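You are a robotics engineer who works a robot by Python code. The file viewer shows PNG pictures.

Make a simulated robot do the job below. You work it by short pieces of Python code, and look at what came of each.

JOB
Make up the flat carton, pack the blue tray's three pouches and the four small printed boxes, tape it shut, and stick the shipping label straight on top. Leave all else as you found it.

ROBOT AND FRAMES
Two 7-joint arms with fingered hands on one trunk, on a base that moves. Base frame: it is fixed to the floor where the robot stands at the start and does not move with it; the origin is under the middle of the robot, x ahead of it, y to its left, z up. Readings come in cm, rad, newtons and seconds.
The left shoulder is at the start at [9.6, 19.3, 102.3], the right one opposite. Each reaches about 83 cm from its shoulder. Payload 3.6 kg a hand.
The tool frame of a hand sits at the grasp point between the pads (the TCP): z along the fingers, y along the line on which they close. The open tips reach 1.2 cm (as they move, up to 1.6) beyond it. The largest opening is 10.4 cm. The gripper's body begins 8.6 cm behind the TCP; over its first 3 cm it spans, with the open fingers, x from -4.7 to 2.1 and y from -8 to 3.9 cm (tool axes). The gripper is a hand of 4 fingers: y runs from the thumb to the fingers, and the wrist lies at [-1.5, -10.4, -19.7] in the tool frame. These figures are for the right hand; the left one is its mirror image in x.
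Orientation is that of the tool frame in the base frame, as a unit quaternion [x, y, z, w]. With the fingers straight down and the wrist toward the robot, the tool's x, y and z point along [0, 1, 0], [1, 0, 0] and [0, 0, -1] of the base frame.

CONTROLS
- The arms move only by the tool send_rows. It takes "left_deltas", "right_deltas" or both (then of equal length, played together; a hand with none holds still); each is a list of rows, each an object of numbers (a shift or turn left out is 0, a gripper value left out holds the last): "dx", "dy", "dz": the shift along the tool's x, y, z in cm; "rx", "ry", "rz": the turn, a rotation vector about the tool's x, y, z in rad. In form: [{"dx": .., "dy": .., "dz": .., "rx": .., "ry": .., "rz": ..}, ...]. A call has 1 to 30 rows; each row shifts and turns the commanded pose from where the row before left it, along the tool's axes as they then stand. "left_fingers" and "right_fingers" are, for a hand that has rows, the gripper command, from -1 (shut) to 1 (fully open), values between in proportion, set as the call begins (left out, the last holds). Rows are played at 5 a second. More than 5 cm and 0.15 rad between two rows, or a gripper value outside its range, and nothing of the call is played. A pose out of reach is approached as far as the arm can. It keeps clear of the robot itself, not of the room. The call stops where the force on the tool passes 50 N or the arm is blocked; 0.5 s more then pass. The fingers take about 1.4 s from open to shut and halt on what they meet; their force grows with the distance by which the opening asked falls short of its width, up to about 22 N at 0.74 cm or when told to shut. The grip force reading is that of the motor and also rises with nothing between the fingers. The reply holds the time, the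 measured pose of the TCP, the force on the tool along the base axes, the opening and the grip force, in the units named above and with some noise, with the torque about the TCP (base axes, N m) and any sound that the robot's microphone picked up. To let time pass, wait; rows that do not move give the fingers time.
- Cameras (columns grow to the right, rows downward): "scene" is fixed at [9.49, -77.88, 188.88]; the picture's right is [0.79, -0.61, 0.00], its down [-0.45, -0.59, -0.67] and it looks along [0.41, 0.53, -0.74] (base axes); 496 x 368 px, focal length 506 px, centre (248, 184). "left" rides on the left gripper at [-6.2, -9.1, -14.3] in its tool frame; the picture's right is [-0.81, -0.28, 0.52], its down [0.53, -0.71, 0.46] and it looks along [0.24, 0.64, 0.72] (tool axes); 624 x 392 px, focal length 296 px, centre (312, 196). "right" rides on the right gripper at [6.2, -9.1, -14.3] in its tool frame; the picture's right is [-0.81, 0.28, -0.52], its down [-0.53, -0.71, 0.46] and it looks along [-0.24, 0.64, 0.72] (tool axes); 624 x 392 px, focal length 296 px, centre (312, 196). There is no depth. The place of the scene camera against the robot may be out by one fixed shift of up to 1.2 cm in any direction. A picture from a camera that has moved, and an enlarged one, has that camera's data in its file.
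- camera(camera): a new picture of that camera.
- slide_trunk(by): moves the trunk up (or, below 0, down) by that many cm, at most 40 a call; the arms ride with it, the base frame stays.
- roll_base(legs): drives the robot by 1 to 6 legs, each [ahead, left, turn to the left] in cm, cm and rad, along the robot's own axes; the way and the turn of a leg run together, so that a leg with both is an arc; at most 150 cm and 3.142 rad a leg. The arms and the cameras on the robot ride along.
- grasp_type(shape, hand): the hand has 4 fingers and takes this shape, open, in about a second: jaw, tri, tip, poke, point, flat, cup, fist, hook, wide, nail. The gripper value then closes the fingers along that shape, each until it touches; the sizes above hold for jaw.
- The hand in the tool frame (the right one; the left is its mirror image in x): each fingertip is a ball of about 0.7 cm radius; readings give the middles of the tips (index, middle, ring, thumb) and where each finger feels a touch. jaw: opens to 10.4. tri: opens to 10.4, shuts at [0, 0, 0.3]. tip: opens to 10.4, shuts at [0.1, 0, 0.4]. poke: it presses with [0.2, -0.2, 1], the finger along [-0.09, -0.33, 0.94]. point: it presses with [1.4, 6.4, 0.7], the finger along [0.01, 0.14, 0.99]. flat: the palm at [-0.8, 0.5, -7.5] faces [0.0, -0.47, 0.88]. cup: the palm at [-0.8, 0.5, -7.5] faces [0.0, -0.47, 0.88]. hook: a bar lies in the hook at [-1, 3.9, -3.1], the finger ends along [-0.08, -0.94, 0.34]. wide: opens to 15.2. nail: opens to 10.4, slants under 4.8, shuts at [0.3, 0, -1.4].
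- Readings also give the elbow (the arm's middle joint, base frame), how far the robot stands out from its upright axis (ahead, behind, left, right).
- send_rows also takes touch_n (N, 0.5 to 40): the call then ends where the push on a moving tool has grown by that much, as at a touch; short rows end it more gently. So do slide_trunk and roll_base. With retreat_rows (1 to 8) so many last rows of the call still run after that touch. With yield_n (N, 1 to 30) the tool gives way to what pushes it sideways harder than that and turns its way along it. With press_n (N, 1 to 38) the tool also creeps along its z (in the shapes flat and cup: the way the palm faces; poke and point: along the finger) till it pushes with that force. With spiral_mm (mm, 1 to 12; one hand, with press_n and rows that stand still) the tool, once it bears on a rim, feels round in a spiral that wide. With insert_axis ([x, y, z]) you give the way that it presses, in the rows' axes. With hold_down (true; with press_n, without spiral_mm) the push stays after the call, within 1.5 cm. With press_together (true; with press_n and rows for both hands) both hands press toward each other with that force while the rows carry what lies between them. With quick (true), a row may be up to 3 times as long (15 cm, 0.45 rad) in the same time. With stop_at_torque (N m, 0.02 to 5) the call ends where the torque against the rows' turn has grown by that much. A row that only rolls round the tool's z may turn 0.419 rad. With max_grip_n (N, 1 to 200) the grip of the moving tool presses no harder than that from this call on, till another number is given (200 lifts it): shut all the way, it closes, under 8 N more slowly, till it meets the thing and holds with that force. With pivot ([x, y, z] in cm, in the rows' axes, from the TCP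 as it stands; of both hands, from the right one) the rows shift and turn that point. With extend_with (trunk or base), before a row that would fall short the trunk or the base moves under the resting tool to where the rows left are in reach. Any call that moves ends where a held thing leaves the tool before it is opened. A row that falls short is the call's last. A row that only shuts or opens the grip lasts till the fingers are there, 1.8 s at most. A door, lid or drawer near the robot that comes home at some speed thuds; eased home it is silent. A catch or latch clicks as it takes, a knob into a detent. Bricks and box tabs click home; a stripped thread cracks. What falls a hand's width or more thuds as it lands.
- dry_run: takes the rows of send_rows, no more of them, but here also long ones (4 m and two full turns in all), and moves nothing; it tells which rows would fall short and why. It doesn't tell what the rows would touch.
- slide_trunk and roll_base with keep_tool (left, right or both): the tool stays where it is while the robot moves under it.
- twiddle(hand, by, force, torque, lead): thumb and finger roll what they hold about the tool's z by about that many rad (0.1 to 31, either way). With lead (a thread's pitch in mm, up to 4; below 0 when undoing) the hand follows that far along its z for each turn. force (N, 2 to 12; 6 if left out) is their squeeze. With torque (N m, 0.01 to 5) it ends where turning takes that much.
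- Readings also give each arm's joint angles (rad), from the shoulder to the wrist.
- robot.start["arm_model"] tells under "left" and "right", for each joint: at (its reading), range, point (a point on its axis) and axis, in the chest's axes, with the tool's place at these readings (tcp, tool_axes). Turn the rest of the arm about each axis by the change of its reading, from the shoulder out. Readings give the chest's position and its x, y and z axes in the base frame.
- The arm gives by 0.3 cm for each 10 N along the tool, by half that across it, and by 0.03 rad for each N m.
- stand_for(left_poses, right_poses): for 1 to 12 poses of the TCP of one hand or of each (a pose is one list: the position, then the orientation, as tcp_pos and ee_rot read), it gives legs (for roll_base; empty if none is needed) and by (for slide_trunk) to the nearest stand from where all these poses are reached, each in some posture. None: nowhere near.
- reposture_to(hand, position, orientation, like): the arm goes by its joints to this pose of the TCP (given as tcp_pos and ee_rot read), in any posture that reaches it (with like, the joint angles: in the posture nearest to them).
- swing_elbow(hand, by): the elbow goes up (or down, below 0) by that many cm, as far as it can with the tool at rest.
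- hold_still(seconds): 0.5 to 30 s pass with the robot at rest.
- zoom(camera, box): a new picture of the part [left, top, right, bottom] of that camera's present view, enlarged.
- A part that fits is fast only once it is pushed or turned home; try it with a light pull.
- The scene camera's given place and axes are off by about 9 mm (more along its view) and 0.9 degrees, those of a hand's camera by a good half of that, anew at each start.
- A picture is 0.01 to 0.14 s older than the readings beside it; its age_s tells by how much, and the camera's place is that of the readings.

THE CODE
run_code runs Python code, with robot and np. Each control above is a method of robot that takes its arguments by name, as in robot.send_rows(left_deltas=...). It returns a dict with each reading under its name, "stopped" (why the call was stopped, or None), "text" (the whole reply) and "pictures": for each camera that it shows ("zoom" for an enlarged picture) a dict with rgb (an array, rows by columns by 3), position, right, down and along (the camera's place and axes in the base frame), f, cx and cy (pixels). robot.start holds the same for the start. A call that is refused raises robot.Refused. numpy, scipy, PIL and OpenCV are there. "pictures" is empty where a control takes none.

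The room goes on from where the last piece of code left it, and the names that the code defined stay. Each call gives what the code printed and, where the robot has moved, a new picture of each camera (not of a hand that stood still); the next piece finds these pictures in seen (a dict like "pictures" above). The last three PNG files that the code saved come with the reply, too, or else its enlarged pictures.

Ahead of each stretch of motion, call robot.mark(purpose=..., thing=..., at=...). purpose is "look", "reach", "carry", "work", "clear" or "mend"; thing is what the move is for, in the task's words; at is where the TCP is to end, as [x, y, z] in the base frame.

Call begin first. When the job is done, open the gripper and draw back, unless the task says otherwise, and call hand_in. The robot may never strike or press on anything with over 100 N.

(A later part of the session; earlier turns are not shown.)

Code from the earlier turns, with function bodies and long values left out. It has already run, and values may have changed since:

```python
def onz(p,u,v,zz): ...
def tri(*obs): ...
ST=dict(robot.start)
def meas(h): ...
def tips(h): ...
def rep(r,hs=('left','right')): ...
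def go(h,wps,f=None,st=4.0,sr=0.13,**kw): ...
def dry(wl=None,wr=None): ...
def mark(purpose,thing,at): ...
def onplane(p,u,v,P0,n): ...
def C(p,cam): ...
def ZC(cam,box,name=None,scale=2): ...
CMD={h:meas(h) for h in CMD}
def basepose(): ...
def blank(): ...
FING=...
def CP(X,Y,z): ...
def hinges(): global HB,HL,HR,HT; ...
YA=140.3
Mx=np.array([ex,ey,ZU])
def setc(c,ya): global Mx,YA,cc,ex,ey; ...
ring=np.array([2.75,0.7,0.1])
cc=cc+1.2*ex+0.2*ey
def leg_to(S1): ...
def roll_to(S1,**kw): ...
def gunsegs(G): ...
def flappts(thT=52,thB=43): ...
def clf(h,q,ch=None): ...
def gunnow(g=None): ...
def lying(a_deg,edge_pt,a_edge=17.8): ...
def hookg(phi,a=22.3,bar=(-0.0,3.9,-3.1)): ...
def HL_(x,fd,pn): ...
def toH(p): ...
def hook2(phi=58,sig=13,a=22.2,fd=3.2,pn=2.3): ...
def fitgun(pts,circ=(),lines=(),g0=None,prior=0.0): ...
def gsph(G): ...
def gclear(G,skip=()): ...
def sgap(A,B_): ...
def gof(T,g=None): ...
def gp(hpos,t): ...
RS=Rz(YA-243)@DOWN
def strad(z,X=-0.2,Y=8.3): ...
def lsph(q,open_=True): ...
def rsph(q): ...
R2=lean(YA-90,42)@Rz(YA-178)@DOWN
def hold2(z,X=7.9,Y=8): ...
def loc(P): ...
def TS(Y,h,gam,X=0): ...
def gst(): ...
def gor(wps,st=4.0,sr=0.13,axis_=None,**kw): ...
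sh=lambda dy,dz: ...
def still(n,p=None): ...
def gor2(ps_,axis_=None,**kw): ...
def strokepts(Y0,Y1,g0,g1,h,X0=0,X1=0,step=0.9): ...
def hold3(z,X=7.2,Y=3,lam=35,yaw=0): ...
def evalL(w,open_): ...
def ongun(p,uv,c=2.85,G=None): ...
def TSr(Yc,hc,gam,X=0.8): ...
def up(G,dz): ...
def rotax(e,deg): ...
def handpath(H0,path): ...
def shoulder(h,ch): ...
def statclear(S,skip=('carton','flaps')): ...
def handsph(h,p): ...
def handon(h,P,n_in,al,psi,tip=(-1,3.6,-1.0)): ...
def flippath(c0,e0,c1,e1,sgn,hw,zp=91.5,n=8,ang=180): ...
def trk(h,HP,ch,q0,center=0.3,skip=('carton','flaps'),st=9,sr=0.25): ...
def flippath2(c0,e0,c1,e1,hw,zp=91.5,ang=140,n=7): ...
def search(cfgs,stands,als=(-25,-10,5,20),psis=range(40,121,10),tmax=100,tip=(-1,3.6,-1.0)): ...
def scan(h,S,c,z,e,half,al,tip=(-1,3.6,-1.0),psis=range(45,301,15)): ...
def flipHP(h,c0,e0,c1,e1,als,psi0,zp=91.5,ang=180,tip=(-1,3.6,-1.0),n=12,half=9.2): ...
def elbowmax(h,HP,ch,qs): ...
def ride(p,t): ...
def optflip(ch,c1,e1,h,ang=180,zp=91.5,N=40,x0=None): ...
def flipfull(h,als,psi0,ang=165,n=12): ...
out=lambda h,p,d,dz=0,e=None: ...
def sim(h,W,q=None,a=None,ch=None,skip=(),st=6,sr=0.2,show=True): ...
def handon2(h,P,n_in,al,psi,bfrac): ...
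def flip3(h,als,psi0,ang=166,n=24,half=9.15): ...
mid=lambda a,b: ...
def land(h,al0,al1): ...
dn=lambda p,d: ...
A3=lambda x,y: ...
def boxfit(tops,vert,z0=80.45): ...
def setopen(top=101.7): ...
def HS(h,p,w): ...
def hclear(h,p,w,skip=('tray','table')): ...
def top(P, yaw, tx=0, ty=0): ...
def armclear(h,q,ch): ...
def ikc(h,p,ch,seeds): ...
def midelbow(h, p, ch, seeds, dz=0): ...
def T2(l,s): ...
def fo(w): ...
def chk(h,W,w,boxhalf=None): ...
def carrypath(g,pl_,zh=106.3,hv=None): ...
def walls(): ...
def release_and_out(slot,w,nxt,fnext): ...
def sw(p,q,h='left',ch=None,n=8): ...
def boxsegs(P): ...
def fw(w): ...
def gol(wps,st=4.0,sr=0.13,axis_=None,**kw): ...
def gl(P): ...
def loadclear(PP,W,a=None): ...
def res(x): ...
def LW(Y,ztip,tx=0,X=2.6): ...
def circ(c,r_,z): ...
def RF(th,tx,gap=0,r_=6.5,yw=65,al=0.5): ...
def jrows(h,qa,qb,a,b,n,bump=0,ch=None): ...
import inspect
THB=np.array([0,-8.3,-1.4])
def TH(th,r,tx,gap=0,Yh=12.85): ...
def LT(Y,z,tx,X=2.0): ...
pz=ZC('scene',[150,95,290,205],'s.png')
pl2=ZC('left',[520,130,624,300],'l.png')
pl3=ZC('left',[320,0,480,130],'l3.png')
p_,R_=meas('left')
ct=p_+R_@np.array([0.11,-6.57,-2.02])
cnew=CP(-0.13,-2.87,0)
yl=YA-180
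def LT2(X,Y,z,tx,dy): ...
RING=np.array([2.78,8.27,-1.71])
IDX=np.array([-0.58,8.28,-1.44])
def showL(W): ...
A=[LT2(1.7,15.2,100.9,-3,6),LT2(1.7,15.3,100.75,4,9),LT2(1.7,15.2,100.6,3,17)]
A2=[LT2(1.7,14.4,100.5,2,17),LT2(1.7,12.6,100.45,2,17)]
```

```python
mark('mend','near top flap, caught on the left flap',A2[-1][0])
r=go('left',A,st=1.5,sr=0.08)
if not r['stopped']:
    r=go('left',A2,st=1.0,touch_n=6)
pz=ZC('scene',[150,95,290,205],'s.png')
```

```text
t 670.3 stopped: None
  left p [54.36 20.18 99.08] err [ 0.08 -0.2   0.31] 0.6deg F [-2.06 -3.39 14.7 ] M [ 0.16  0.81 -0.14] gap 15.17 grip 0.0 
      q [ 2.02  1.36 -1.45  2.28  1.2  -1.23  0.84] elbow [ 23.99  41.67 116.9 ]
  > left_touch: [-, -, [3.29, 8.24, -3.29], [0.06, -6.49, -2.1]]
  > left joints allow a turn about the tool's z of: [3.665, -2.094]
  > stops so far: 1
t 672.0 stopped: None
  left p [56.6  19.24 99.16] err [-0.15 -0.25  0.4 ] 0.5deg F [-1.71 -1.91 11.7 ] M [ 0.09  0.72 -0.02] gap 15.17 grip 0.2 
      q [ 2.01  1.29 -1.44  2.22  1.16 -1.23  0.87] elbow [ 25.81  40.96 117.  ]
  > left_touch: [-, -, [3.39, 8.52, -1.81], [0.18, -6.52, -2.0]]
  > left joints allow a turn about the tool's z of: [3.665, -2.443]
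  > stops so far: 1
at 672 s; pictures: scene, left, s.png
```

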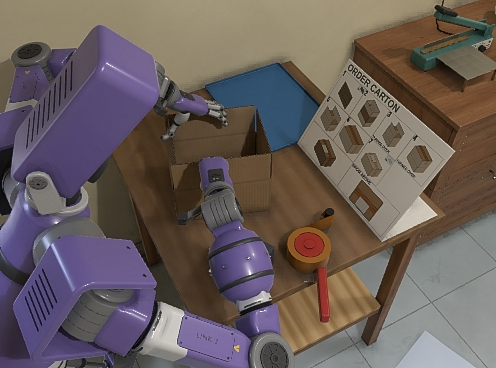

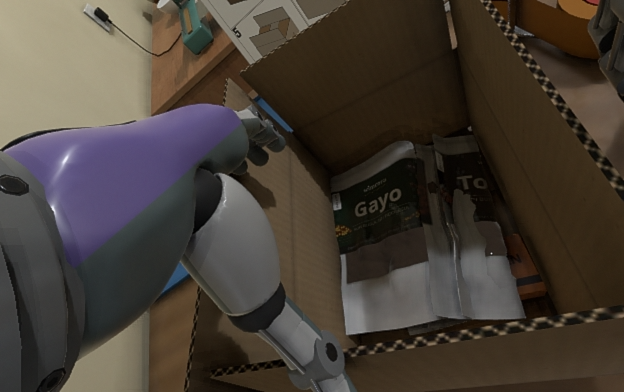

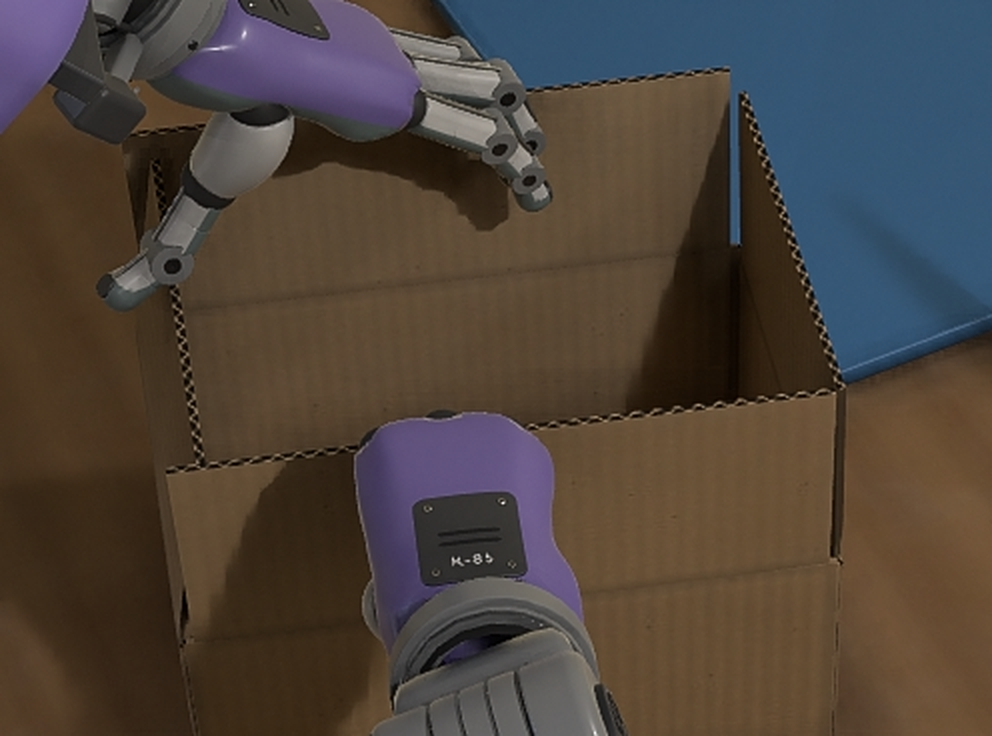

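```python
for n,uv,z in [('Lflap far',(728,70),101.6),('Fflap left',(744,93),101.35),('Fflap right',(842,386),101.35),('Rflap far',(836,392),101.7),('Rflap near',(167,470),101.7),('Nflap left',(155,161),101.25),('Rhinge near',(187,641),92.65),('Rhinge far',(833,563),92.65),('Lhinge far',(731,248),92.65)]:
    print(n,loc(onz(pz,*uv,z)))
def TH(th,r,tx,dy=0,gap=0,Yh=12.7,X=2.0):
    t=np.radians(th);return LT2(X,Yh-r*np.sin(t)+(0.95+gap)*np.cos(t),92.3+r*np.cos(t)+(0.95+gap)*np.sin(t),tx,dy)
W2=[LT2(1.7,12.0,100.6,-4,14),TH(22,8.1,-10,9),TH(33,7.8,-10,4),TH(45,7.4,-10,1),TH(60,7,-8),TH(75,6.4,-6),TH(90,5.8,-4),TH(105,5.2,-2),TH(120,4.9,0)]
showL(W2)
mark('work','near top flap of the carton',W2[-1][0])
r=go('left',W2[:1],st=1.0,sr=0.08)
if not r['stopped'] and ST['left_force'][2]<12: r=go('left',W2[1:],st=1.5,touch_n=10)
pz=ZC('scene',[150,95,290,205],'s.png')
```

```text
Lflap far [ 10.4  -11.83 101.6 ]
Fflap left [  9.18 -12.29 101.35]
Fflap right [ -7.95 -13.25 101.35]
Rflap far [ -8.58 -12.9  101.7 ]
Rflap near [ -8.98  11.49 101.7 ]
Nflap left [  8.61  11.28 101.25]
Rhinge near [-9.13 11.8  92.65]
Rhinge far [ -8.76 -13.03  92.65]
Lhinge far [  9.66 -11.89  92.65]
tcp [ 3.73  3.87 99.78] ring [  8.39  -3.35 102.07] idx [  5.14  -4.19 101.8 ] thumb [  1.7  12.  100.6] joint [  2.21  10.39 101.34]
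tcp [  3.32   2.23 100.23] ring [  7.29  -5.08 103.35] idx [  3.98  -5.66 103.08] thumb [  2.    10.55 100.17] joint [  2.36   8.99 101.08]
tcp [ 2.59  0.85 99.42] ring [  5.91  -6.78 102.54] idx [  2.56  -7.07 102.28] thumb [ 2.    9.25 99.36] joint [  2.22   7.66 100.27]
tcp [ 2.15 -0.28 98.27] ring [  5.06  -8.07 101.39] idx [  1.7   -8.19 101.12] thumb [ 2.    8.14 98.2 ] joint [ 2.14  6.55 99.12]
tcp [ 2.   -1.3  96.39] ring [ 4.78 -9.25 99.24] idx [ 1.42 -9.3  98.97] thumb [ 2.    7.11 96.62] joint [ 2.11  5.49 97.48]
tcp [ 2.   -1.64 94.35] ring [ 4.78 -9.68 96.91] idx [ 1.42 -9.72 96.65] thumb [ 2.    6.76 94.87] joint [ 2.11  5.11 95.67]
tcp [ 2.   -1.48 92.43] ring [ 4.78 -9.61 94.72] idx [ 1.42 -9.64 94.45] thumb [ 2.    6.9  93.25] joint [ 2.11  5.22 93.99]
tcp [ 2.   -0.91 90.76] ring [ 4.78 -9.12 92.76] idx [ 1.42 -9.14 92.49] thumb [ 2.    7.43 91.87] joint [ 2.11  5.72 92.55]
tcp [ 2.   -0.32 89.27] ring [ 4.78 -8.59 90.98] idx [ 1.42 -8.6  90.71] thumb [ 2.    7.98 90.67] joint [ 2.11  6.25 91.29]
t 672.9 stopped: None
  left p [57.37 18.87 99.63] err [-0.05  0.04 -0.15] 0.1deg F [-3.16  0.07  2.9 ] M [ 0.01  0.16 -0.01] gap 15.12 grip 0.1 
      q [ 1.99  1.33 -1.43  2.27  1.08 -1.13  0.86] elbow [ 25.14  41.53 116.75]
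  > left_touch: [-, -, -, [0.0, -6.58, -1.95]]
  > left joints allow a turn about the tool's z of: [3.665, -2.094]
  > stops so far: 1
t 679.3 stopped: None
  left p [61.01 15.68 89.41] err [ 0.25 -0.1   0.14] 0.6deg F [ 3.08 -2.01  3.2 ] M [0.11 0.29 0.04] gap 15.19 grip 0.0 
      q [ 1.83  1.15 -1.57  2.03  1.02 -0.87  0.63] elbow [ 29.92  39.29 113.39]
  > left_touch: [-, -, -, [0.07, -8.68, -1.07]]
  > left joints allow a turn about the tool's z of: [3.316, -2.443]
  > stops so far: 1
at 680 s; pictures: scene, left, s.png
```

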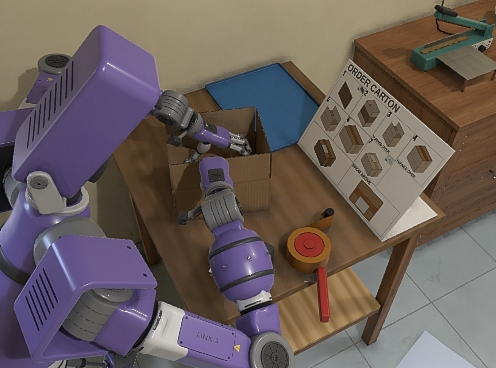

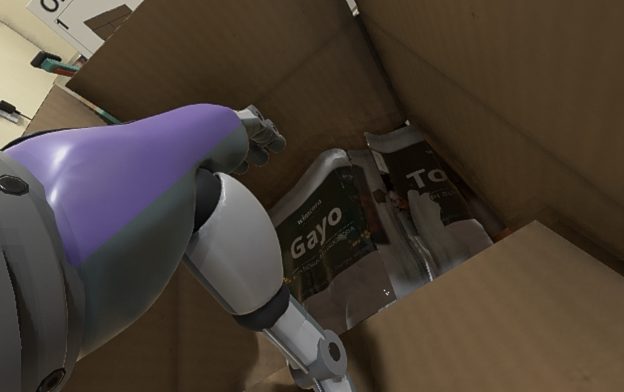

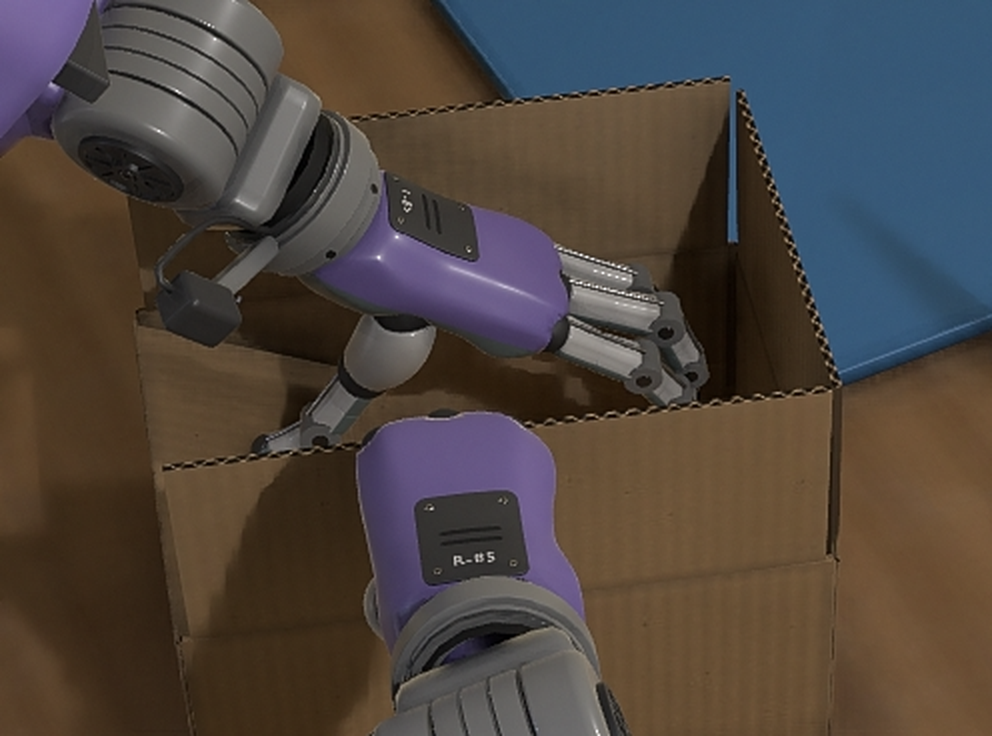

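```python
P={}
for n,uv,z in [('Lflap far',(729,78),101.7),('Fflap left',(741,91),101.35),('Fflap right',(838,384),101.35),('Rflap far',(832,391),101.7),('Rflap near',(163,467),101.7),('Rhinge near',(182,638),92.65),('Rhinge far',(830,560),92.65),('Lhinge far',(729,244),92.65),('Lhinge near',(140,311),92.65)]:
    P[n]=onz(pz,*uv,z);print(n,loc(P[n]))
c4=np.mean([P[k] for k in('Rhinge near','Rhinge far','Lhinge far','Lhinge near')],0);print(loc(c4))
d=(P['Rhinge near']-P['Rhinge far'])+(P['Lhinge near']-P['Lhinge far']);print(np.degrees(np.arctan2(d[1],d[0])))
d=(P['Lhinge near']-P['Rhinge near'])+(P['Lhinge far']-P['Rhinge far']);print(np.degrees(np.arctan2(d[1],d[0]))+90)
```

```text
Lflap far [  9.77 -11.77 101.7 ]
Fflap left [  9.32 -12.19 101.35]
Fflap right [ -7.83 -13.12 101.35]
Rflap far [ -8.51 -12.77 101.7 ]
Rflap near [ -8.81  11.62 101.7 ]
Rhinge near [-8.95 11.98 92.65]
Rhinge far [ -8.59 -12.94  92.65]
Lhinge far [  9.92 -11.85  92.65]
Lhinge near [ 9.44 12.89 92.65]
[ 0.46  0.02 92.65]
160.97707831892959
163.11125309557843
at 680 s; pictures: none, as the robot has not moved
```

```python
setc(CP(0.35,0.0,0),161.0);setopen();yl=YA-178
def LF(Y,z,tx,X=2.0):
    R_=top((0,0,0),yl,tx,0)[1]; return (CP(X,Y,z)-R_@IDX,R_)
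U1=[LF(-8.6,97,0,1.3),LF(-9.3,102.2,2,1.6),LF(-11,103.2,4),LF(-13.8,103.1,5),LF(-14.5,102.3,6)]
U2=[LF(-14.4,99.4,6),LF(-13.2,99.4,6),LF(-10.9,99.5,7),LF(-9.7,99.1,7),LF(-8.8,98.2,7)]
U3=[LF(-8.2,96.5,5),LF(-8.2,94.9,2),LF(-8.2,93.2,0),LF(-8.2,90.9,0),LF(-8.2,89.2,0)]
showL(U1+U2+U3);dry(U1+U2+U3);sim('left',U1+U2+U3,skip=('wF','wN'))
mark('reach','far top flap of the carton',U2[0][0])
r=go('left',U1,st=2.5)
if not r['stopped']:
    mark('work','far top flap of the carton',U3[-1][0])
    r=go('left',U2,st=1.2,touch_n=6)
pz=ZC('scene',[150,95,290,205],'s.png')
```

```text
tcp [ 1.59 -0.3  95.56] ring [ 4.66 -8.47 97.27] idx [ 1.3 -8.6 97. ] thumb [ 1.3   7.99 96.96] joint [ 1.47  6.27 97.58]
tcp [  1.89  -0.96 101.05] ring [  4.96  -9.18 102.47] idx [  1.6  -9.3 102.2] thumb [  1.6    7.28 102.74] joint [  1.77   5.54 103.3 ]
tcp [  2.29  -2.62 102.34] ring [  5.36 -10.89 103.47] idx [  2.  -11.  103.2] thumb [  2.     5.55 104.32] joint [  2.17   3.79 104.81]
tcp [  2.29  -5.41 102.39] ring [  5.36 -13.7  103.37] idx [  2.  -13.8 103.1] thumb [  2.     2.73 104.51] joint [  2.18   0.96 104.97]
tcp [  2.29  -6.1  101.73] ring [  5.36 -14.4  102.57] idx [  2.  -14.5 102.3] thumb [  2.     2.   103.99] joint [  2.18   0.22 104.43]
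tcp [ 2.29 -6.   98.83] ring [  5.36 -14.3   99.67] idx [  2.  -14.4  99.4] thumb [  2.     2.1  101.09] joint [  2.18   0.32 101.53]
tcp [ 2.29 -4.8  98.83] ring [  5.36 -13.1   99.67] idx [  2.  -13.2  99.4] thumb [  2.     3.3  101.09] joint [  2.18   1.52 101.53]
tcp [ 2.29 -2.49 99.08] ring [  5.36 -10.81  99.77] idx [  2.  -10.9  99.5] thumb [  2.01   5.57 101.48] joint [  2.18   3.78 101.89]
tcp [ 2.29 -1.29 98.68] ring [ 5.36 -9.61 99.37] idx [ 2.  -9.7 99.1] thumb [  2.01   6.77 101.08] joint [  2.18   4.98 101.49]
tcp [ 2.29 -0.39 97.78] ring [ 5.36 -8.71 98.47] idx [ 2.  -8.8 98.2] thumb [  2.01   7.67 100.18] joint [  2.18   5.88 100.59]
tcp [ 2.29  0.19 95.79] ring [ 5.36 -8.1  96.77] idx [ 2.  -8.2 96.5] thumb [ 2.    8.33 97.91] joint [ 2.18  6.56 98.37]
tcp [ 2.29  0.14 93.75] ring [ 5.36 -8.08 95.17] idx [ 2.  -8.2 94.9] thumb [ 2.    8.38 95.44] joint [ 2.17  6.64 96.  ]
tcp [ 2.29  0.1  91.76] ring [ 5.36 -8.07 93.47] idx [ 2.  -8.2 93.2] thumb [ 2.    8.39 93.16] joint [ 2.17  6.67 93.78]
tcp [ 2.29  0.1  89.46] ring [ 5.36 -8.07 91.17] idx [ 2.  -8.2 90.9] thumb [ 2.    8.39 90.86] joint [ 2.17  6.67 91.48]
tcp [ 2.29  0.1  87.76] ring [ 5.36 -8.07 89.47] idx [ 2.  -8.2 89.2] thumb [ 2.    8.39 89.16] joint [ 2.17  6.67 89.78]
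every row is in reach
left fingertips at the last pose, as now bent (base frame): [[69.8, 2.0, 89.1], [70.6, 3.5, 89.0], [71.4, 5.0, 89.4], [55.1, 10.1, 89.1]]
  l [ 1.8  1.2 -1.3  2.1  1.1 -1.1  0.6] e0.00 m0.43 (2.9, 'wL', 12) elb [ 30.  40. 114.] 40
  l [ 1.9  1.1 -1.2  2.   1.3 -1.2  0.6] e0.00 m0.49 (7.8, 'wL', 12) elb [ 31.  39. 115.] 39
  l [ 1.9  1.  -1.2  1.9  1.3 -1.3  0.5] e0.00 m0.59 (8.7, 'wL', 12) elb [ 33.  38. 116.] 38
  l [ 2.   0.9 -1.2  1.8  1.3 -1.3  0.5] e0.00 m0.69 (8.8, 'wL', 12) elb [ 36.  36. 116.] 37
  l [ 2.   0.9 -1.3  1.8  1.3 -1.3  0.5] e0.00 m0.68 (8.2, 'wL', 12) elb [ 37.  36. 116.] 36
  l [ 1.9  0.9 -1.3  1.8  1.3 -1.3  0.5] e0.00 m0.74 (5.8, 'wL', 12) elb [ 36.  36. 114.] 36
  l [ 1.9  1.  -1.3  1.8  1.3 -1.3  0.5] e0.00 m0.69 (5.8, 'wL', 12) elb [ 35.  37. 114.] 37
  l [ 1.9  1.  -1.3  1.9  1.3 -1.3  0.5] e0.00 m0.62 (6.0, 'wL', 12) elb [ 34.  38. 115.] 38
  l [ 1.9  1.  -1.2  1.9  1.3 -1.3  0.5] e0.00 m0.57 (5.7, 'wL', 12) elb [ 33.  38. 115.] 38
  l [ 1.8  1.1 -1.2  2.   1.3 -1.3  0.5] e0.00 m0.54 (5.0, 'wL', 12) elb [ 32.  39. 114.] 39
  l [ 1.8  1.1 -1.2  2.   1.2 -1.2  0.5] e0.00 m0.49 (3.6, 'wL', 12) elb [ 31.  39. 113.] 39
  l [ 1.7  1.1 -1.2  2.1  1.1 -1.1  0.6] e0.00 m0.46 (2.6, 'wL', 12) elb [ 30.  40. 112.] 40
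  l [ 1.6  1.2 -1.2  2.1  1.  -1.   0.6] e0.00 m0.45 (2.2, 'wL', 12) elb [ 29.  40. 111.] 40
  l [ 1.5  1.1 -1.2  2.   1.  -1.   0.6] e0.00 m0.47 (1.9, 'wL', 11) elb [ 29.  39. 110.] 40
  l [ 1.5  1.1 -1.2  2.   0.9 -1.   0.6] e0.00 m0.48 (1.7, 'wL', 11) elb [ 29.  39. 110.] 40
t 682.2 stopped: None
  left p [ 66.58  14.65 101.68] err [ 0.17  0.13 -0.05] 0.7deg F [-0.25 -0.35  0.3 ] M [ 0.02 -0.01  0.01] gap 15.19 grip 0.0 
      q [ 2.11  0.93 -1.47  1.76  1.37 -1.21  0.49] elbow [ 36.17  36.21 118.61]
  > left joints allow a turn about the tool's z of: [1.92, -2.618]
  > stops so far: 1
t 686.3 stopped: None
  left p [61.18 16.27 97.83] err [ 0.17 -0.1   0.05] 1.3deg F [ 2.95 -1.23  3.  ] M [-0.07 -0.25  0.  ] gap 15.22 grip 0.0 
      q [ 2.02  1.1  -1.49  1.98  1.29 -1.15  0.56] elbow [ 31.72  38.87 117.41]
  > left_touch: [[-0.56, 7.91, -1.33], [1.1, 7.87, -1.04], -, -]
  > left joints allow a turn about the tool's z of: [3.142, -2.793]
  > stops so far: 1
at 687 s; pictures: scene, left, s.png
```

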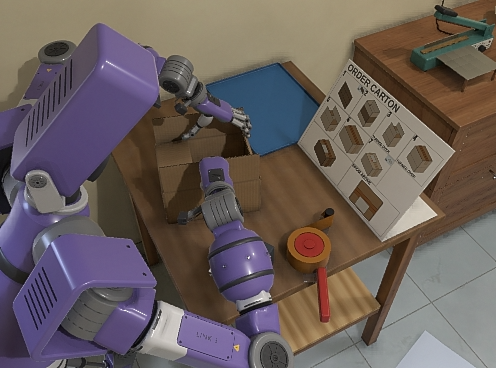

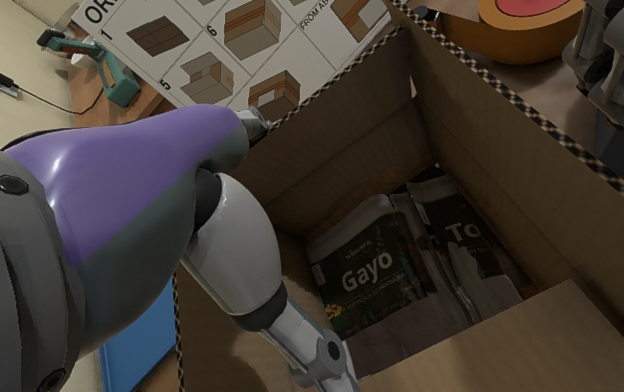

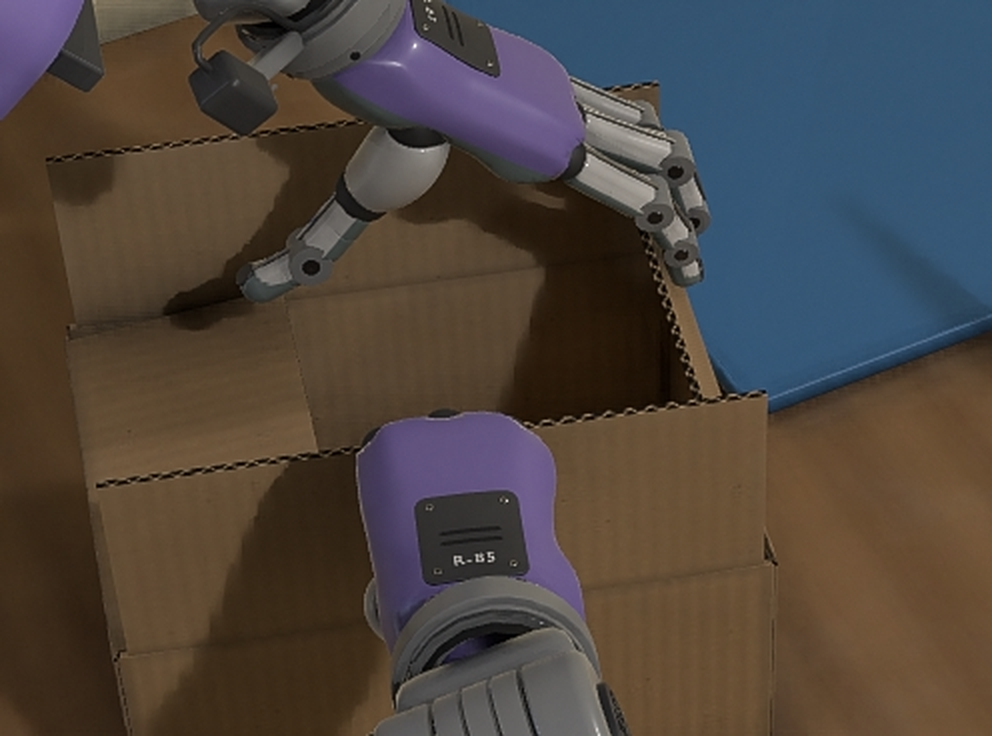

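```python
def refit(pz,pts):
    P={}
    for n,uv,z in pts:
        P[n]=onz(pz,*uv,z);print(n,loc(P[n]))
    return P
P=refit(pz,[('Lflap far',(657,84),101.7),('Lflap near',(47,160),101.7),('Rflap far',(766,394),101.7),('Rflap near',(97,486),101.7),('Rhinge near',(120,654),92.65),('Rhinge far',(765,564),92.65),('Lhinge near',(75,326),92.65),('F edge',(700,400),101.0),('F edge',(648,238),101.0),('N edge',(288,300),93),('N edge',(318,448),93),('N edge',(288,300),95),('N edge',(318,448),95)])
p_,R_=meas('left');print(loc(p_+R_@np.array([-0.56,7.91,-1.33])),[loc(t) for t in tips('left')])
pl=C(dict(seen['left']),'left')
for z in(93,94,95,96):print(z,loc(onz(pl,571,280,z)),loc(onz(pl,360,377,z)))
print(loc(onz(pl,402,27,101.0)),loc(onz(pl,270,128,101.0)))
```

```text
Lflap far [  9.32  -9.02 101.7 ]
Lflap near [  8.67  15.29 101.7 ]
Rflap far [ -8.84 -10.2  101.7 ]
Rflap near [ -9.52  14.16 101.7 ]
Rhinge near [-9.51 14.49 92.65]
Rhinge far [ -8.96 -10.27  92.65]
Lhinge near [ 8.84 15.43 92.65]
F edge [ -8.05  -7.89 101.  ]
F edge [  1.06  -7.36 101.  ]
N edge [ 8.59  6.63 93.  ]
N edge [-0.21  6.17 93.  ]
N edge [ 6.4   6.63 95.  ]
N edge [-2.21  6.18 95.  ]
[ 1.97 -8.61 98.37] [array([ 1.88, -9.07, 98.48]), array([ 3.65, -9.03, 98.43]), array([ 5.35, -8.99, 98.63]), array([  1.94,   7.59, 100.17])]
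93 [-8.83  5.91 93.  ] [ 3.83  6.44 93.  ]
94 [-8.6   5.96 94.  ] [ 3.43  6.47 94.  ]
95 [-8.36  6.01 95.  ] [ 3.03  6.5  95.  ]
96 [-8.13  6.07 96.  ] [ 2.62  6.53 96.  ]
[ -8.65  -7.93 101.  ] [  0.82  -7.55 101.  ]
at 687 s; pictures: none, as the robot has not moved
```

```python
setc(CP(-0.15,2.55,0),162.4);setopen();yl=YA-178
def FF(th,r,tx,gap=0,Yh=-12.6,X=2.0):
    t=np.radians(th);return LF(Yh+r*np.sin(t)-(0.95+gap)*np.cos(t),92.3+r*np.cos(t)+(0.95+gap)*np.sin(t),tx,X)
V1=[FF(10,7.2,4),FF(9,8.65,0)]
V2=[FF(18,8.4,-2),FF(28,8.1,-3),FF(40,7.7,-3),FF(52,7.2,-2)]
V3=[FF(66,6.4,0),FF(80,5.4,0),LF(-8.0,92.6,0),LF(-8.2,90.9,0),LF(-8.2,90.0,0)]
showL([CMD['left']]+V1+V2+V3)
r=go('left',V1,st=1.5)
if not r['stopped']: r=go('left',V2,st=1.0,touch_n=8)
pz=ZC('scene',[150,95,290,205],'s.png')
```

```text
tcp [ 2.36 -3.   97.78] ring [  5.23 -11.39  98.47] idx [  1.87 -11.4   98.2 ] thumb [  2.28   5.07 100.18] joint [  2.41   3.28 100.59]
tcp [ 2.29 -3.91 98.7 ] ring [  5.36 -12.18  99.83] idx [  2.   -12.29  99.56] thumb [  2.     4.27 100.67] joint [  2.17   2.5  101.17]
tcp [ 2.29 -3.89 99.55] ring [  5.36 -12.06 101.26] idx [  2.   -12.19 100.99] thumb [  2.     4.4  100.95] joint [  2.17   2.68 101.57]
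tcp [ 2.29 -2.67 98.85] ring [  5.36 -10.77 100.85] idx [  2.   -10.91 100.58] thumb [ 2.    5.67 99.96] joint [  2.17   3.97 100.64]
tcp [ 2.29 -1.43 98.03] ring [  5.36  -9.49 100.17] idx [ 2.   -9.64 99.9 ] thumb [ 2.    6.93 98.99] joint [ 2.17  5.24 99.7 ]
tcp [ 2.29 -0.17 96.94] ring [ 5.36 -8.24 99.08] idx [ 2.   -8.38 98.81] thumb [ 2.    8.19 97.9 ] joint [ 2.17  6.5  98.61]
tcp [ 2.29  0.73 95.75] ring [ 5.36 -7.37 97.75] idx [ 2.   -7.51 97.48] thumb [ 2.    9.07 96.86] joint [ 2.17  7.37 97.54]
tcp [ 2.29  1.16 94.33] ring [ 5.36 -7.01 96.04] idx [ 2.   -7.14 95.77] thumb [ 2.    9.45 95.73] joint [ 2.17  7.73 96.35]
tcp [ 2.29  0.85 92.73] ring [ 5.36 -7.32 94.44] idx [ 2.   -7.45 94.17] thumb [ 2.    9.14 94.13] joint [ 2.17  7.42 94.75]
tcp [ 2.29  0.3  91.16] ring [ 5.36 -7.87 92.87] idx [ 2.  -8.  92.6] thumb [ 2.    8.59 92.56] joint [ 2.17  6.87 93.18]
tcp [ 2.29  0.1  89.46] ring [ 5.36 -8.07 91.17] idx [ 2.  -8.2 90.9] thumb [ 2.    8.39 90.86] joint [ 2.17  6.67 91.48]
tcp [ 2.29  0.1  88.56] ring [ 5.36 -8.07 90.27] idx [ 2.  -8.2 90. ] thumb [ 2.    8.39 89.96] joint [ 2.17  6.67 90.58]
t 688.2 stopped: None
  left p [61.88 15.88 99.43] err [ 0.04 -0.15 -0.12] 0.9deg F [-0.1  -0.02  0.5 ] M [-0.01 -0.01  0.02] gap 15.21 grip 0.0 
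      q [ 2.01  1.14 -1.46  2.05  1.21 -1.09  0.64] elbow [ 30.38  39.59 117.05]
  > left joints allow a turn about the tool's z of: [3.316, -2.793]
  > stops so far: 1
t 691.2 stopped: None
  left p [57.49 17.36 95.77] err [ 0.06 -0.07  0.02] 1.5deg F [ 0.97 -0.34  6.  ] M [-0.08 -0.29 -0.07] gap 15.17 grip 0.0 
      q [ 1.9   1.32 -1.49  2.23  1.05 -0.97  0.71] elbow [ 24.94  41.14 115.96]
  > left_touch: [[-0.62, 7.77, -0.93], [1.08, 7.94, -0.93], -, -]
  > left joints allow a turn about the tool's z of: [3.491, -2.269]
  > stops so far: 1
at 691 s; pictures: scene, left, s.png
```

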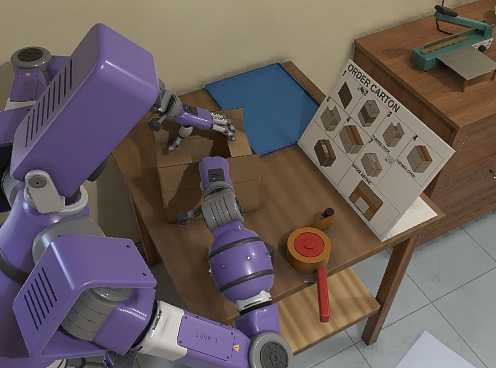

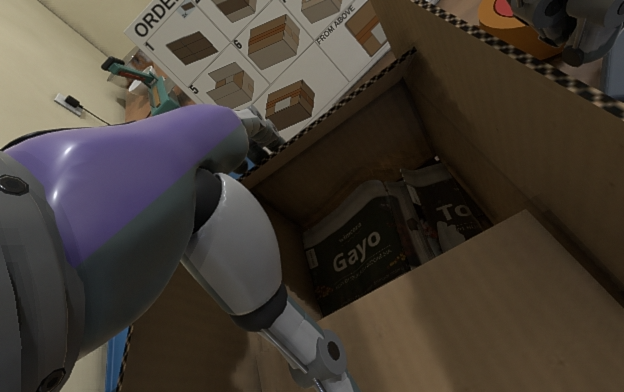

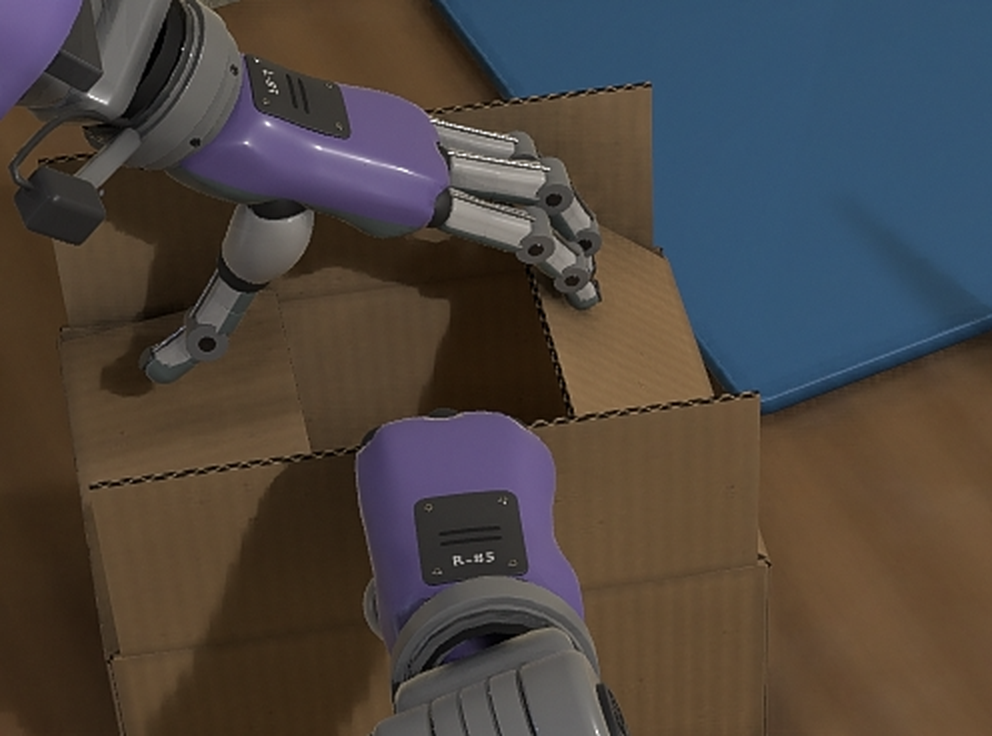

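```python
setc(CP(-0.1,0.3,0),162.3)
V3=[FF(66,6.4,0),FF(80,5.6,0),LF(-7.7,92.6,1),LF(-7.9,90.6,1.5)]
r=go('left',V3,st=1.3,touch_n=12)
if not r['stopped']: r=go('left',[LF(-8.0,93.0,0)],st=1.5)
pz=ZC('scene',[150,95,290,205],'s.png')
```

```text
t 694.3 stopped: None
  left p [57.66 17.29 89.55] err [ 0.26 -0.03  0.17] 0.6deg F [-1.42  1.18  9.  ] M [-0.01  0.03  0.08] gap 15.22 grip 0.1 
      q [ 1.89  1.25 -1.63  2.15  0.98 -0.91  0.74] elbow [ 27.36  40.55 114.53]
  > left_touch: [-, [0.92, 8.81, -0.7], -, [-0.06, -8.59, -1.0]]
  > left joints allow a turn about the tool's z of: [3.491, -2.269]
  > stops so far: 1
t 695.5 stopped: None
  left p [57.7  17.41 91.48] err [ 0.17  0.12 -0.08] 0.7deg F [-0.78  0.98  3.9 ] M [ 0.02 -0.03 -0.05] gap 15.18 grip 0.0 
      q [ 1.9   1.27 -1.6   2.18  1.   -0.92  0.74] elbow [ 26.57  40.91 114.86]
  > left_touch: [-, [0.99, 8.7, -0.55], -, [0.01, -8.35, -0.81]]
  > left joints allow a turn about the tool's z of: [3.491, -2.269]
  > stops so far: 1
at 696 s; pictures: scene, left, s.png
```

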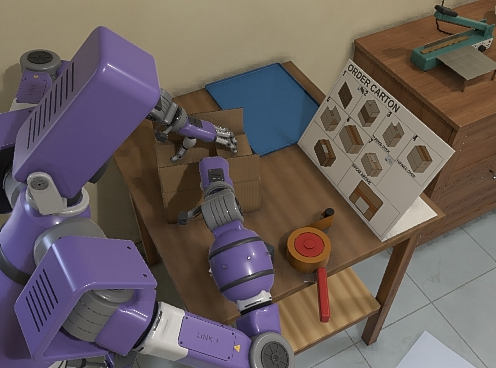

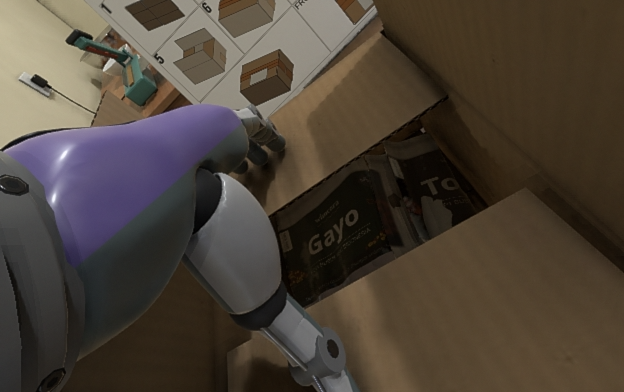

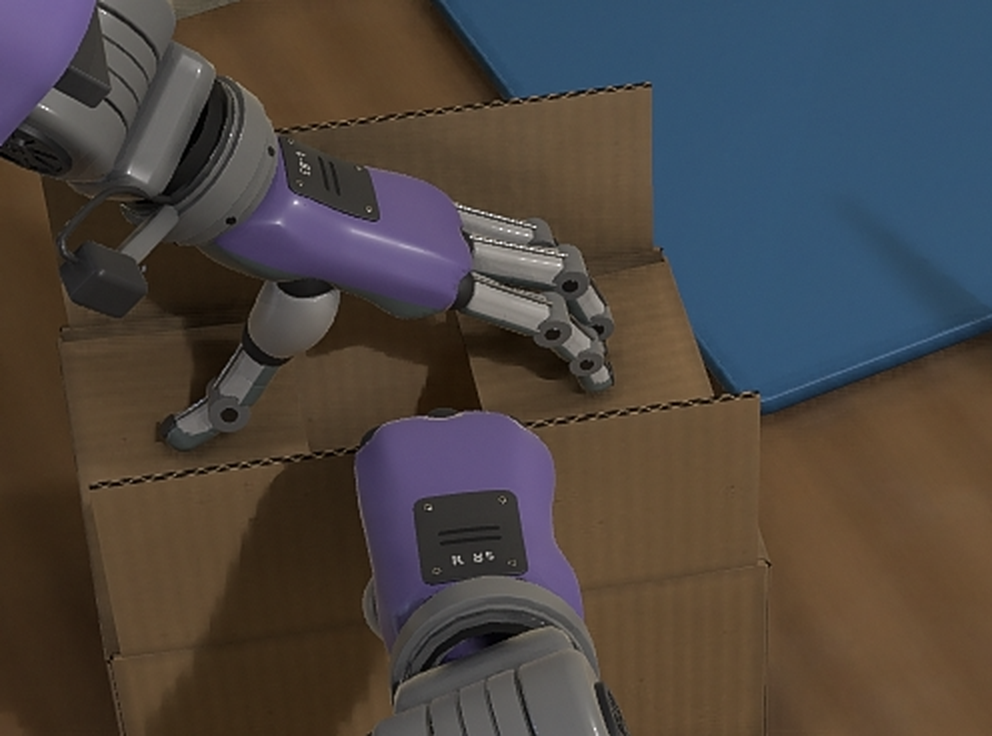

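```python
P=refit(pz,[('Lflap far',(651,84),101.7),('Rflap far',(758,395),101.7),('Rflap near',(90,488),101.7),('Rhinge near',(113,657),92.65),('Rhinge far',(758,565),92.65),('Lhinge near',(68,328),92.65),('Lhinge far',(655,251),92.65)])
HRt=CP(-9.05,0,92.65);HLt=CP(9.05,0,92.65)
print(FING['right'].round(1))
WR=[RF(0,-32,0.6,8.0,71),RF(8,-32,0,8.0,71),RF(20,-32,0,7.9,71),RF(32,-32,0,7.7,71),RF(45,-32,0,7.4,71),RF(60,-31,0,7.0,71),RF(75,-30,0,6.5,71),RF(88,-28,0,6.0,71)]
SL=HS('left',meas('left'),15.2)
for w in [CMD['right']]+WR:
    S=HS('right',w,0);D=np.linalg.norm(S[:,None,:3]-SL[None,:,:3],axis=2)-S[:,None,3]-SL[None,:,3]
    print(loc(w[0]),[loc(w[0]+w[1]@b) for b in FING['right'][[1,3]]],'gap %.1f'%D.min(),np.unravel_index(D.argmin(),D.shape))
dry(None,WR);sim('right',WR,skip=('wR',));blank()
```

```text
Lflap far [  9.35 -11.85 101.7 ]
Rflap far [ -8.87 -12.55 101.7 ]
Rflap near [ -9.06  11.77 101.7 ]
Rhinge near [-9.09 12.12 92.65]
Rhinge far [ -9.   -12.64  92.65]
Lhinge near [ 9.32 12.66 92.65]
Lhinge far [  9.43 -11.93  92.65]
[[ 0.6  0.7  0.4]
 [-1.1  0.7  0.4]
 [-2.7  0.8  0. ]
 [ 0.  -0.8  0.3]
 [ 0.7  1.5 -0.7]
 [ 0.8  2.3 -1.9]
 [ 0.  -1.5 -0.8]
 [ 0.  -2.2 -1.9]
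 [-2.8  1.6 -1.1]
 [-2.9  2.4 -2.3]]
[-13.29   0.57  99.2 ] [array([-12.53,  -0.56,  99.23]), array([-13.81,   0.59,  98.52])] gap 9.0 (np.int64(1), np.int64(18))
[-11.28   0.31 100.7 ] [array([-10.5 ,  -0.81, 100.73]), array([-11.8 ,   0.32, 100.02])] gap 7.5 (np.int64(1), np.int64(18))
[ -9.54   0.31 100.79] [array([ -8.76,  -0.81, 100.82]), array([-10.06,   0.32, 100.11])] gap 6.5 (np.int64(1), np.int64(18))
[ -7.86   0.31 100.52] [array([ -7.08,  -0.81, 100.55]), array([-8.38,  0.32, 99.84])] gap 5.8 (np.int64(1), np.int64(18))
[-6.33  0.31 99.81] [array([-5.55, -0.81, 99.84]), array([-6.85,  0.32, 99.13])] gap 5.2 (np.int64(0), np.int64(12))
[-4.97  0.31 98.66] [array([-4.19, -0.81, 98.69]), array([-5.49,  0.32, 97.98])] gap 4.1 (np.int64(0), np.int64(12))
[-3.88  0.31 97.02] [array([-3.1 , -0.81, 97.04]), array([-4.41,  0.32, 96.35])] gap 3.1 (np.int64(1), np.int64(12))
[-3.49  0.31 95.49] [array([-2.71, -0.81, 95.5 ]), array([-4.03,  0.32, 94.83])] gap 2.8 (np.int64(1), np.int64(12))
[-3.52  0.31 94.27] [array([-2.74, -0.81, 94.25]), array([-4.09,  0.32, 93.63])] gap 3.1 (np.int64(1), np.int64(12))
every row is in reach
right fingertips at the last pose, as now bent (base frame): [[56.8, 3.0, 94.0], [58.1, 2.0, 94.0], [59.6, 1.2, 94.4], [57.0, 2.1, 93.9]]
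  r [ 1.4  0.6 -1.   2.2  0.9 -0.8  0.3] e0.00 m0.29 (13.2, 'wF', 12) elb [ 43. -41. 101.] 
  r [ 1.4  0.5 -1.   2.2  0.9 -0.8  0.3] e0.00 m0.33 (12.4, 'wF', 12) elb [ 44. -39. 101.] 
  r [ 1.4  0.5 -1.   2.1  0.8 -0.8  0.3] e0.00 m0.38 (11.6, 'wF', 12) elb [ 45. -37. 101.] 
  r [ 1.4  0.4 -1.1  2.1  0.8 -0.8  0.3] e0.00 m0.43 (10.8, 'wF', 12) elb [ 45. -36. 100.] 
  r [ 1.4  0.4 -1.1  2.   0.8 -0.8  0.3] e0.00 m0.48 (10.1, 'wF', 12) elb [ 45. -35. 100.] 
  r [ 1.4  0.4 -1.1  2.   0.8 -0.8  0.3] e0.00 m0.53 (9.3, 'wN', 13) elb [ 45. -34.  99.] 
  r [ 1.4  0.3 -1.1  1.9  0.8 -0.8  0.3] e0.00 m0.57 (8.6, 'wN', 13) elb [ 45. -34.  99.] 
  r [ 1.4  0.3 -1.2  1.9  0.8 -0.8  0.3] e0.00 m0.58 (8.3, 'wN', 13) elb [ 45. -33.  99.]
at 696 s; pictures: scene, x.png
```

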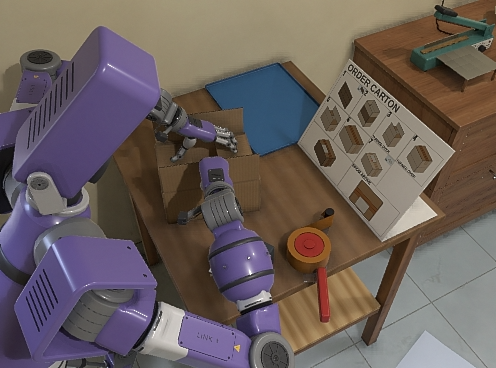

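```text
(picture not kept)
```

```python
mark('work','right long top flap of the carton',WR[-1][0])
r=go('right',WR[:1],st=2.0)
r=go('right',WR[1:],st=1.0,touch_n=12)
rep(r,['left'])
pz=ZC('scene',[150,95,290,205],'s.png')
```

```text
t 697.4 stopped: None
  right p [ 53.54   4.35 100.63] err [ 0.15 -0.02 -0.07] 0.3deg F [ 0.31 -0.05 -0.1 ] M [ 0.    0.   -0.02] gap 0.0 grip 10.5 
      q [ 1.38  0.58 -1.    2.23  0.89 -0.83  0.29] elbow [ 43.32 -40.86 100.71]
  > left_touch: [-, [0.91, 8.87, -0.72], -, [-0.05, -8.4, -1.01]]
  > right joints allow a turn about the tool's z of: [1.396, -3.665]
  > stops so far: 1
t 702.6 stopped: None
  right p [55.82 11.81 94.68] err [0.07 0.05 0.41] 0.6deg F [1.61 1.89 6.1 ] M [ 0.05 -0.01  0.02] gap 0.0 grip 9.9 
      q [ 1.37  0.33 -1.12  1.93  0.76 -0.8   0.24] elbow [ 44.73 -33.3   98.5 ]
  > left_touch: [-, [0.87, 8.64, -0.82], -, [-0.02, -8.48, -0.99]]
  > right joints allow a turn about the tool's z of: [1.745, -3.316]
  > stops so far: 1
t 702.6 stopped: None
  left p [57.68 17.39 91.51] err [ 0.15  0.11 -0.05] 0.7deg F [0.25 0.35 4.9 ] M [-0.02 -0.02  0.01] gap 15.22 grip 0.1 
      q [ 1.9   1.27 -1.6   2.18  1.   -0.92  0.74] elbow [ 26.57  40.91 114.86]
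  > left_touch: [-, [0.87, 8.64, -0.82], -, [-0.02, -8.48, -0.99]]
  > right joints allow a turn about the tool's z of: [1.745, -3.316]
  > stops so far: 1
at 703 s; pictures: scene, right, s.png
```

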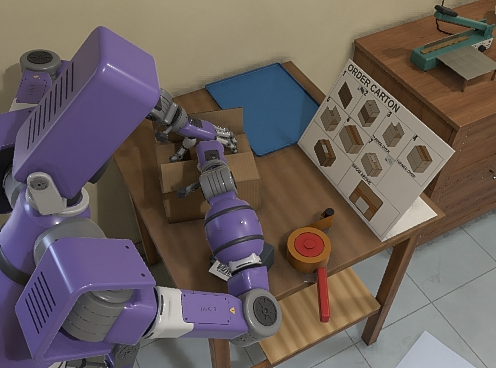

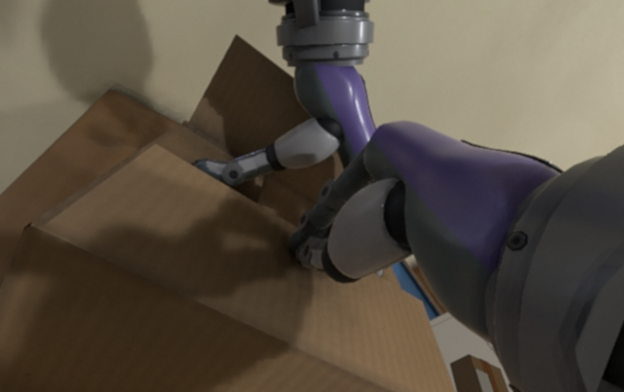

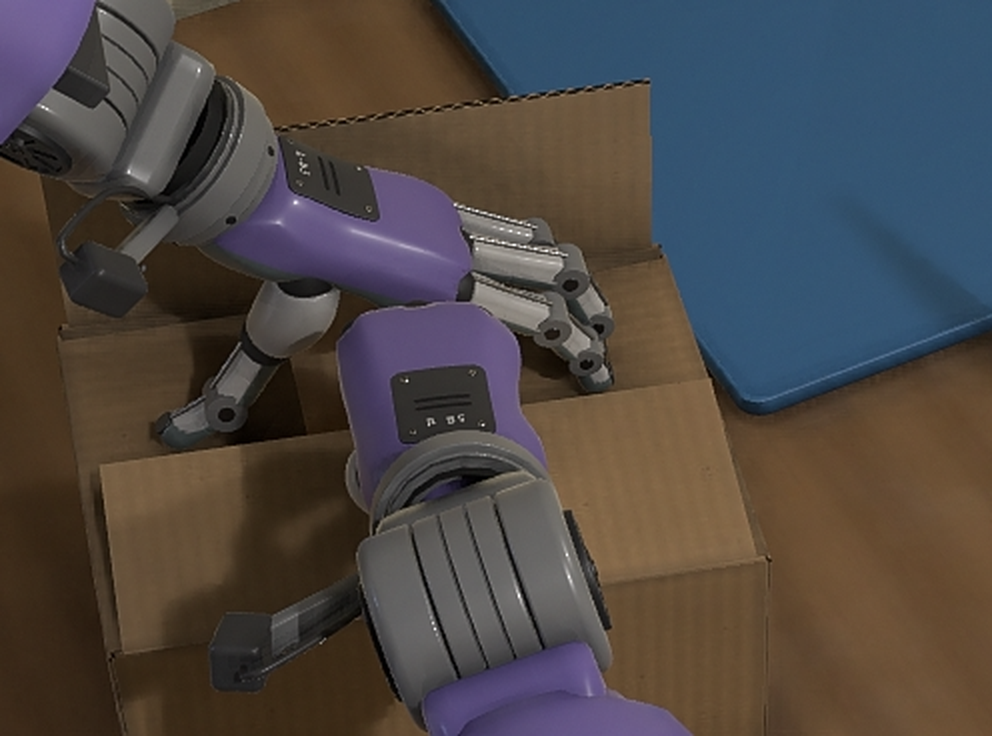

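```python
print(Mx@RS,'\n',Mx@R2,ring)
print(np.degrees(np.arctan2(RS[1,1],RS[0,1])))
print(basepose(), ST['left_shape'],ST['right_shape'])
```

```text
[[ 0.21 -0.98  0.  ]
 [-0.98 -0.21  0.  ]
 [ 0.    0.   -1.  ]] 
 [[ 0.73 -0.23 -0.65]
 [-0.15 -0.97  0.17]
 [-0.67 -0.02 -0.74]] [2.75 0.7  0.1 ]
-95.31943607293901
(np.float64(11.648219707510739), np.float64(-8.425430413074366), np.float64(4.214196725770261)) wide jaw
at 703 s; pictures: none, as the robot has not moved
```

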